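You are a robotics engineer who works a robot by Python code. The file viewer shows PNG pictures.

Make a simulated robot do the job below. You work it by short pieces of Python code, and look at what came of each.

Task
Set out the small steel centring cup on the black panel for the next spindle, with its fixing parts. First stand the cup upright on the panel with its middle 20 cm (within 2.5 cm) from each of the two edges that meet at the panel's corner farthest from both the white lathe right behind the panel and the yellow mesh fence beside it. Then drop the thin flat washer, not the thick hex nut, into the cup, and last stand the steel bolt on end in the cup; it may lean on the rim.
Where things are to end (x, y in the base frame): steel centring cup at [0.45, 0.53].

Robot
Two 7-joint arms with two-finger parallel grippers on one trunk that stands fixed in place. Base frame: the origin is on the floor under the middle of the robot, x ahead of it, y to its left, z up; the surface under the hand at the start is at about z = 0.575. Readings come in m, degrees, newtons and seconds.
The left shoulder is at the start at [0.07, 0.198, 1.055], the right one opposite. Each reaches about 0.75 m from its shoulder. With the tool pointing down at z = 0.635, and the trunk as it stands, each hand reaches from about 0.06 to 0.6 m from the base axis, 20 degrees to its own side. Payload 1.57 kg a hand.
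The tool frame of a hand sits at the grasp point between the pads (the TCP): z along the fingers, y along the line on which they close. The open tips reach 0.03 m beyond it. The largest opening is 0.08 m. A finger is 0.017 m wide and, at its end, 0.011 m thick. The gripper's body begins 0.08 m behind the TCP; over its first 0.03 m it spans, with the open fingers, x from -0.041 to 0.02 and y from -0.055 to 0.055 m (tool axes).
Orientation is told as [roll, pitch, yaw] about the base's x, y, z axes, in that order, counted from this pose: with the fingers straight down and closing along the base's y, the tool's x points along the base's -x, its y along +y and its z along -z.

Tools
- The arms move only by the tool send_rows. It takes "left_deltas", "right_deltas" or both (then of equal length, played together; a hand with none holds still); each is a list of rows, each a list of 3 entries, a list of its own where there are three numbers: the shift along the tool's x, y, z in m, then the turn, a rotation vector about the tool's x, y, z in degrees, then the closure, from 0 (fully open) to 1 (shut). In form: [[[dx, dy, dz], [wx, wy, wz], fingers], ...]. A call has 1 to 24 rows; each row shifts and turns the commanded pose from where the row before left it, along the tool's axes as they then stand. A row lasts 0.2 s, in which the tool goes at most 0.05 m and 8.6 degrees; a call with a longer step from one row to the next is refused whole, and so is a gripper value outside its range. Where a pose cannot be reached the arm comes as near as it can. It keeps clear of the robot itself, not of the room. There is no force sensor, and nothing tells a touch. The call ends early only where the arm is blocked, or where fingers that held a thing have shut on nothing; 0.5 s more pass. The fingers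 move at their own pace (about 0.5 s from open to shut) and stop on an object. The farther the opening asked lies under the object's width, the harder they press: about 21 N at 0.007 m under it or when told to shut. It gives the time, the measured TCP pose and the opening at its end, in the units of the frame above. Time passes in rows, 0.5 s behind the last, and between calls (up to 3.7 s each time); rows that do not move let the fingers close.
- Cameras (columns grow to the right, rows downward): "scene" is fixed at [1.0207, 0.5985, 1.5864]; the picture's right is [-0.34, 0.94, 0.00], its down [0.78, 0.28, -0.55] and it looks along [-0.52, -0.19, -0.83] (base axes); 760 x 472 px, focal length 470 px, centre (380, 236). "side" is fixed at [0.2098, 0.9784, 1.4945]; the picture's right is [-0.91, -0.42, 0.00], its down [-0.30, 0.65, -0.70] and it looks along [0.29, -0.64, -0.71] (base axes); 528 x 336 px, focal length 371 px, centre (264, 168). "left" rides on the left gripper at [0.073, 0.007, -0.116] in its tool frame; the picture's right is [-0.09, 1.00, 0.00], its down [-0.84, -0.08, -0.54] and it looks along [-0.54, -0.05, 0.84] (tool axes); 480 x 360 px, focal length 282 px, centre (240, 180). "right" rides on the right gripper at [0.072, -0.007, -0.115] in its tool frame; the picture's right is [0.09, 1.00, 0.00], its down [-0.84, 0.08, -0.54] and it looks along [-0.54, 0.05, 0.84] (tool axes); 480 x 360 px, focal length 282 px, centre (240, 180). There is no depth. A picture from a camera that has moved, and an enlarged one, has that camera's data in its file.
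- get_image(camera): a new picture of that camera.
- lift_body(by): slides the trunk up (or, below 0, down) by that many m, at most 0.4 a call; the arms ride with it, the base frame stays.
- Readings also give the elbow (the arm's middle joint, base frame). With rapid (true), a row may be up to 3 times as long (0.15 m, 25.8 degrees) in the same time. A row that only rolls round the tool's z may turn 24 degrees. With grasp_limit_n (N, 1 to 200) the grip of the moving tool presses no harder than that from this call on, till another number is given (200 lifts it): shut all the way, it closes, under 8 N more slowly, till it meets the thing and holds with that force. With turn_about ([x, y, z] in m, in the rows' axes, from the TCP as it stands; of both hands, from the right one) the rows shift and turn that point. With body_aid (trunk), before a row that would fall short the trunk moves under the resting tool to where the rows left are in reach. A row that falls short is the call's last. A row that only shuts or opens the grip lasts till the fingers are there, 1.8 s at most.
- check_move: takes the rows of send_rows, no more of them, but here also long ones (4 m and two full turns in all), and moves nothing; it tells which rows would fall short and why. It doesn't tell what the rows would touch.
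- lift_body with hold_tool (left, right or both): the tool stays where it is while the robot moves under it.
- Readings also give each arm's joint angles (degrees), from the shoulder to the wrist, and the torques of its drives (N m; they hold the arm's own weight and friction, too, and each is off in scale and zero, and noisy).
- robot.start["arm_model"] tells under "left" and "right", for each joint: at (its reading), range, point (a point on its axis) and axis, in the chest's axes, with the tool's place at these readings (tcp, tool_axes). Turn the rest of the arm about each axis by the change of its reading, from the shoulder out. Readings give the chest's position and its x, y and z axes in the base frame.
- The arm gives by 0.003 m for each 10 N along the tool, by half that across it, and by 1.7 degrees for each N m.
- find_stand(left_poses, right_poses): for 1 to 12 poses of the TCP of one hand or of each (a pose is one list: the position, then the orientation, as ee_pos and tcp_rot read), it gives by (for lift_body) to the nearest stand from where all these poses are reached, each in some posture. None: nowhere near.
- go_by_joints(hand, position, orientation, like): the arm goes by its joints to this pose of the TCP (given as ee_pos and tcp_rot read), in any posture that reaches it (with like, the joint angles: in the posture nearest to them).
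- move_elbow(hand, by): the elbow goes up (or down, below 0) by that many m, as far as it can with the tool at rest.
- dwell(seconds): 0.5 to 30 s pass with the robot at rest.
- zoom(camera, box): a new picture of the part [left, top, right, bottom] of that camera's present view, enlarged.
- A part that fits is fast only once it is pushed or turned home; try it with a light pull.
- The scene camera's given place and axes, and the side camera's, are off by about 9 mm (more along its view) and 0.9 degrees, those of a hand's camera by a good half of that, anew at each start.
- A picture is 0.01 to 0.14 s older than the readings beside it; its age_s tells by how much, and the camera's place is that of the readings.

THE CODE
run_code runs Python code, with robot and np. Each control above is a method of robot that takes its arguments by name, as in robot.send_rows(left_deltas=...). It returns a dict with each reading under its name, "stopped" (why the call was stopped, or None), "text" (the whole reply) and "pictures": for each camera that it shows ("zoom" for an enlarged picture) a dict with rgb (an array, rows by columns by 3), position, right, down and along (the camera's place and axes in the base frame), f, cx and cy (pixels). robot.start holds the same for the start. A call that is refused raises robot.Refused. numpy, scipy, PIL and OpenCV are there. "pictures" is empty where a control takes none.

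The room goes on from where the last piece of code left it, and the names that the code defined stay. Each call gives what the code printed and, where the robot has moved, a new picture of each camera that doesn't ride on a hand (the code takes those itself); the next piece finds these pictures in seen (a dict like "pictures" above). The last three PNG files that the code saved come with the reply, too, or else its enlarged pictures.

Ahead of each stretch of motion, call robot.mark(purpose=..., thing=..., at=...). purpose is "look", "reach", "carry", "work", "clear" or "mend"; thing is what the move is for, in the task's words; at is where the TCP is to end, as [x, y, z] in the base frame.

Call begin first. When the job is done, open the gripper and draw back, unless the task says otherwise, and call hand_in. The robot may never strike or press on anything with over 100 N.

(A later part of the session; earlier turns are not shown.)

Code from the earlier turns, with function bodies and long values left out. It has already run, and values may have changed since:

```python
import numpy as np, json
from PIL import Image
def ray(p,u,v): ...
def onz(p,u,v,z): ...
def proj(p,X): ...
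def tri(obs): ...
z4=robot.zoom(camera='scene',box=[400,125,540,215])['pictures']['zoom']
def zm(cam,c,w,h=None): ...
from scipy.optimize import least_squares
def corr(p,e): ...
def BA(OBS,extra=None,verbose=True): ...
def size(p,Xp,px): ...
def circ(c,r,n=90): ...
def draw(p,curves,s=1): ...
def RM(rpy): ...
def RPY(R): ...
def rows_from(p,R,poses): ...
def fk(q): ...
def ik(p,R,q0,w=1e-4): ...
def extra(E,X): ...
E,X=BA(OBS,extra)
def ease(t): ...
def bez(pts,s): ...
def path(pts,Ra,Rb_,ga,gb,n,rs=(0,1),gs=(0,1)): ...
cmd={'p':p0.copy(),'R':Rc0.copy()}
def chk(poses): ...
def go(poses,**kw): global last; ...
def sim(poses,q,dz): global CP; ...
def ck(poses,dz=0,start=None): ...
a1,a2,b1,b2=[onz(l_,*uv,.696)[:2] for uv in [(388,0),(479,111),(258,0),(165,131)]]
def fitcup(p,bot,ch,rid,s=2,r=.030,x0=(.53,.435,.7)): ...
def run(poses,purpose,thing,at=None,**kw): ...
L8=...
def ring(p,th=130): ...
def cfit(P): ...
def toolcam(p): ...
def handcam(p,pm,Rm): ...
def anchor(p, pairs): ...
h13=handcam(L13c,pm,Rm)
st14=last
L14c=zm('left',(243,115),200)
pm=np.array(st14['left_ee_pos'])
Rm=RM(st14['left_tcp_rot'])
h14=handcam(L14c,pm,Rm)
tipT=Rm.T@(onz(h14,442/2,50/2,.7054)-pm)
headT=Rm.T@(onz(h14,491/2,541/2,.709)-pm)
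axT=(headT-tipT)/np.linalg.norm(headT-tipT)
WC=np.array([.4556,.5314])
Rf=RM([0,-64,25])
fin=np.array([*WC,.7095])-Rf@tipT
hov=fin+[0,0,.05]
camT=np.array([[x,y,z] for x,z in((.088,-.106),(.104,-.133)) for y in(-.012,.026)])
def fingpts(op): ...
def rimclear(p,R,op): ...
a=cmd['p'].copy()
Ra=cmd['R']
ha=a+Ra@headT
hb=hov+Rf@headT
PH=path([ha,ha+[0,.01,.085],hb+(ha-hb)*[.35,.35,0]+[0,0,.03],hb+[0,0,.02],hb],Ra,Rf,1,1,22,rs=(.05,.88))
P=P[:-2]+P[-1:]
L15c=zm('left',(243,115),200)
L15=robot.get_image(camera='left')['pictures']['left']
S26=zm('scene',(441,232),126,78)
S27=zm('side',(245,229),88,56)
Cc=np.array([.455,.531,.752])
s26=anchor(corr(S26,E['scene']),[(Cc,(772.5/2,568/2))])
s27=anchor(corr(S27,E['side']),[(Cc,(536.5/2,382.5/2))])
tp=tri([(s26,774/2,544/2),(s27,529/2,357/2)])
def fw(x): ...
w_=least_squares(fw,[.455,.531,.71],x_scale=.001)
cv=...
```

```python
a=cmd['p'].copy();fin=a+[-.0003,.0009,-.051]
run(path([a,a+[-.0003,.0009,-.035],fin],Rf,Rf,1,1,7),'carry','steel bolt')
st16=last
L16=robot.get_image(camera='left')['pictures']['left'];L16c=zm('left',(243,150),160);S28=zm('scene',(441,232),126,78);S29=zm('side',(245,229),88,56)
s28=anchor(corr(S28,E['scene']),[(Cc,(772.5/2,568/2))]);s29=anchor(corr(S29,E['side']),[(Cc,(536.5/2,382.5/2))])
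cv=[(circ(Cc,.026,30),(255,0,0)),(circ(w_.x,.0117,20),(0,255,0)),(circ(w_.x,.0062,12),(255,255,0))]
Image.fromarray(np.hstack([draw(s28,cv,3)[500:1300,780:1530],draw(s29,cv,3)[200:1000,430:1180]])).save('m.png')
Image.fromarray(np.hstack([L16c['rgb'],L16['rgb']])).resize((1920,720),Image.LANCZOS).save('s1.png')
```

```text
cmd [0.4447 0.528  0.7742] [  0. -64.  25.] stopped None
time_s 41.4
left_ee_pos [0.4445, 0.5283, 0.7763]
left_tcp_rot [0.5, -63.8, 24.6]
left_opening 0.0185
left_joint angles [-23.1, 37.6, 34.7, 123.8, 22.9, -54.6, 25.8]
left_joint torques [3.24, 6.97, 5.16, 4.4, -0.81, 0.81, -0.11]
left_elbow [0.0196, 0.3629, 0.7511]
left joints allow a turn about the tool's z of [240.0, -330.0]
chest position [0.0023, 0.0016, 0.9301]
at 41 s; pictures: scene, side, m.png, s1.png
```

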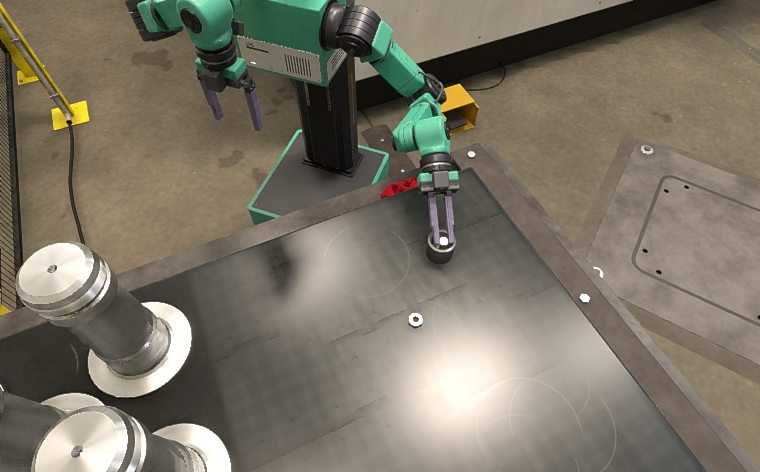

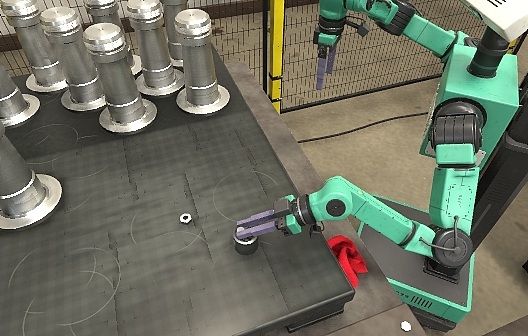

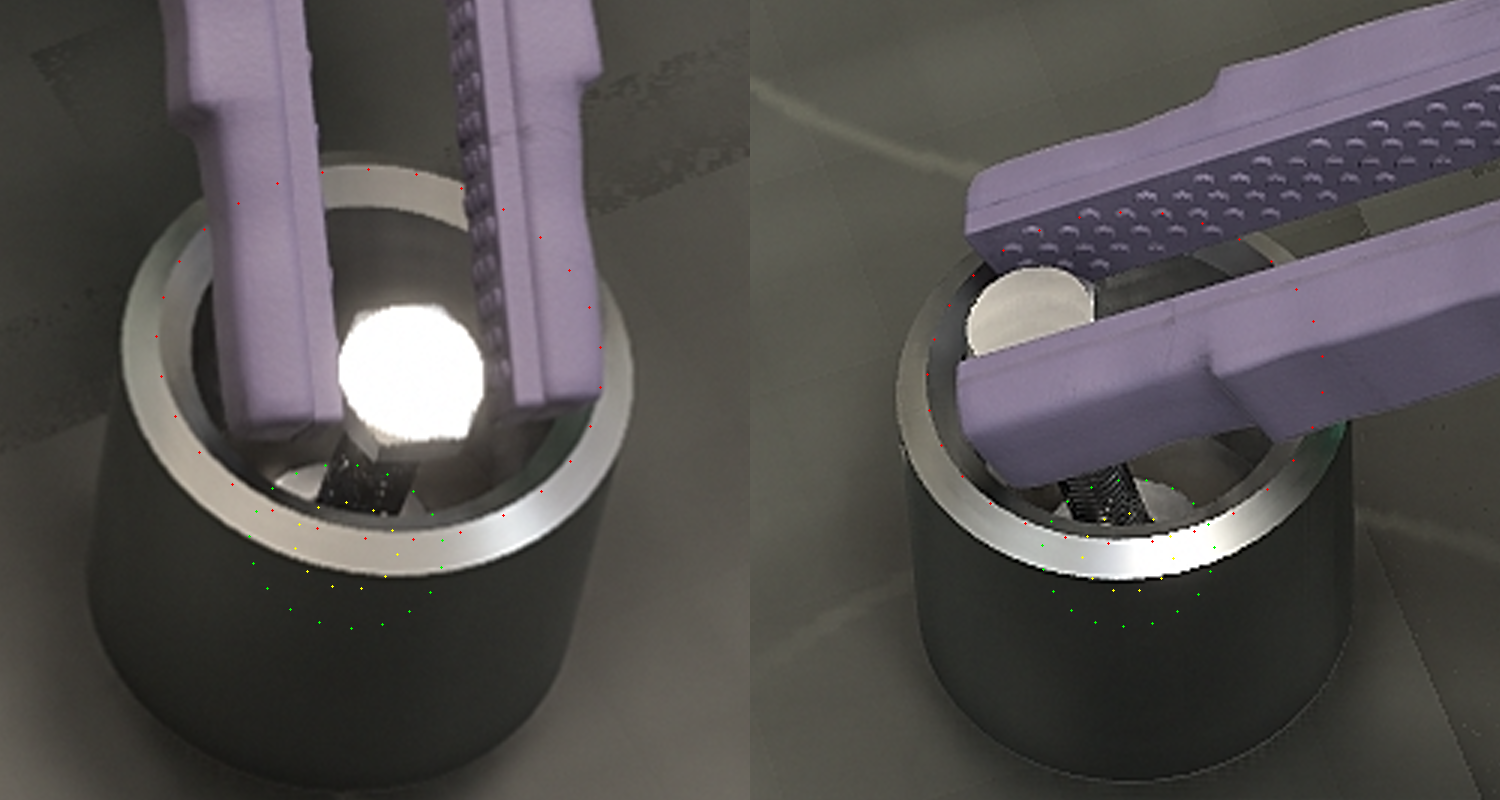

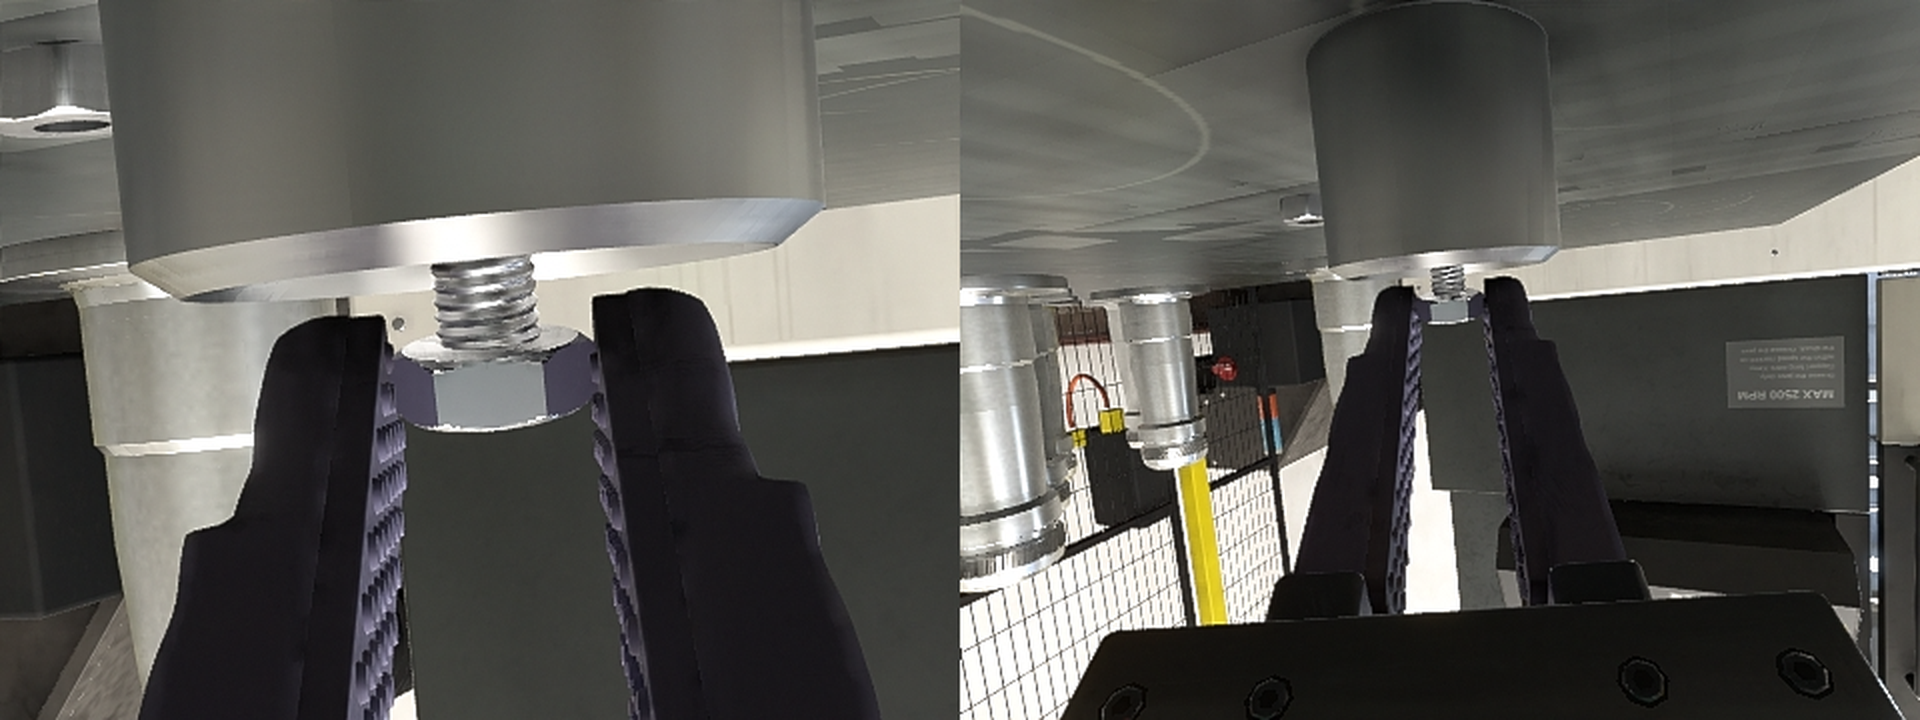

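```python
h1=tri([(s26,825/2,412/2),(s27,463/2,184/2)]);h2=tri([(s28,(411+780)/3,(373+500)/3),(s29,(1030-750+430)/3,(319+200)/3)])
print('head moved',(h2[0]-h1[0]).round(4),'tip',(tp[0]+h2[0]-h1[0]).round(4))
a=cmd['p'].copy();end=a-.07*Rf[:,2]+[0,0,.08]
P=[(a,Rf,.72),(a,Rf,.6),(a,Rf,.55)]+path([a,a+[0,0,.04]-.01*Rf[:,2],end],Rf,Rf,.55,0,8,gs=(0,.8))
run(P,'clear','steel bolt')
S30=zm('scene',(441,232),126,78);S31=zm('side',(245,229),88,56);L17=robot.get_image(camera='left')['pictures']['left']
s30=anchor(corr(S30,E['scene']),[(Cc,(772.5/2,568/2))]);s31=anchor(corr(S31,E['side']),[(Cc,(536.5/2,382.5/2))])
cv=[(circ(Cc,.026,30),(255,0,0))]
Image.fromarray(np.hstack([draw(s30,cv,3)[500:1300,780:1530],draw(s31,cv,3)[200:1000,430:1180]])).save('m.png')
```

```text
head moved [-0.0001  0.0008 -0.0511] tip [0.4559 0.5317 0.7093]
cmd [0.3877 0.5014 0.8849] [  0. -64.  25.] stopped None
time_s 44.8
left_ee_pos [0.387, 0.5006, 0.8868]
left_tcp_rot [0.0, -63.8, 25.0]
left_opening 0.0802
left_joint angles [-24.4, 41.4, 54.6, 141.3, 38.8, -77.0, 25.7]
left_joint torques [1.72, 6.63, 4.18, 2.45, -0.79, 0.72, -0.07]
left_elbow [0.0168, 0.381, 0.768]
left joints allow a turn about the tool's z of [210.0, -290.0]
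chest position [0.0022, 0.0009, 0.9323]
at 45 s; pictures: scene, side, m.png
```

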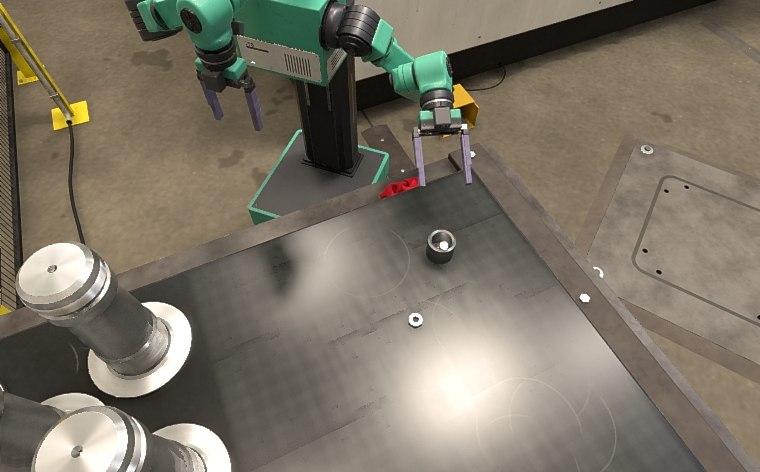

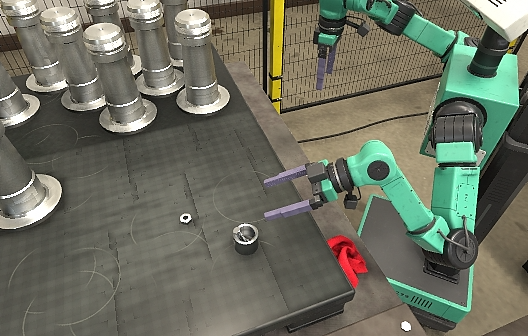

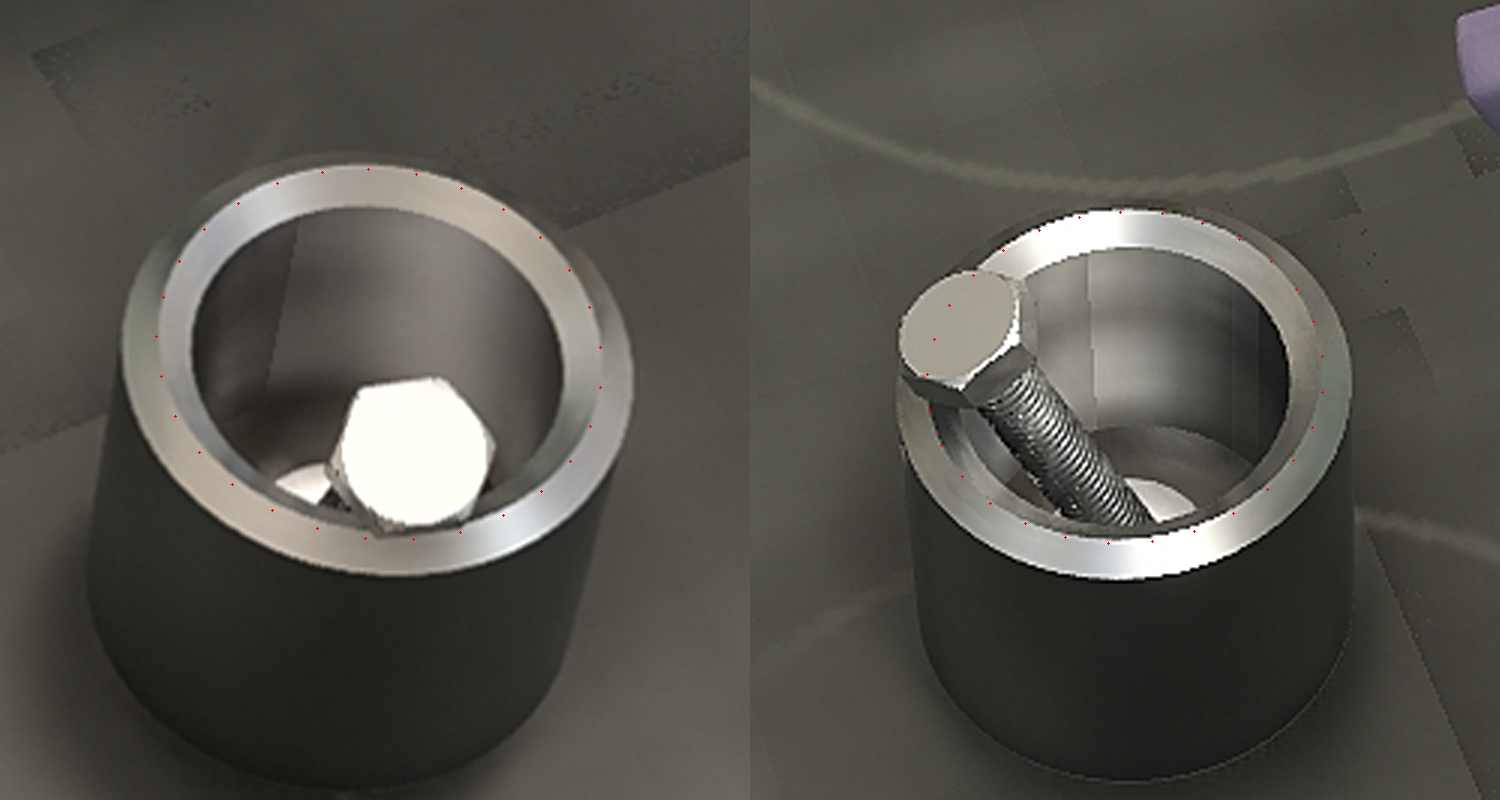

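```python
h3=tri([(s30,(416+780)/3,(455+500)/3),(s31,(960-750+430)/3,(324+200)/3)])[0]
v=h3-[.4545,.5315,.710];print('lean',np.degrees(np.arccos(v[2]/np.linalg.norm(v))),np.linalg.norm(v))
def dl(p,a,b): d=(b-a)[:2]/np.linalg.norm((b-a)[:2]);q=(p-a)[:2];return abs(d[0]*q[1]-d[1]*q[0])
z4c=corr(z4,E['scene']);cup=onz(corr(S30,E['scene']),772.5/2,568/2,.752)
eA=[onz(z4c,392,225,.696),onz(z4c,582,471,.696)];eB=[onz(z4c,378,222,.696),onz(z4c,0,357,.696)]
print('scene: cup',cup.round(3),dl(cup,*eA),dl(cup,*eB))
print('hand camera:',dl(Cc,onz(corr(L8,E['left']),371,0,.694),onz(corr(L8,E['left']),345,210,.694)),dl(Cc,np.r_[b1,0],onz(h13,242/2,0,.695)))
Zn=zm('scene',(415,319),126,78);print(proj(corr(Zn,E['scene']),X['nut']))
```

```text
lean 22.10468090156375 0.05701534347104607
scene: cup [0.456 0.531 0.752] 0.2000819456642595 0.19370698685891438
hand camera: 0.20134200184802342 0.19519120435155488
[383.12990554 237.18161423]
at 45 s; pictures: 177_zoom.png
```

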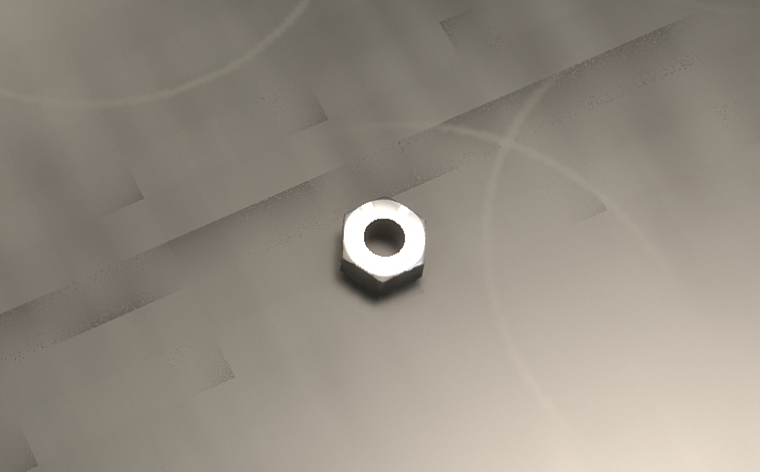

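Request:
hand_in()

```text
Handed in.
```

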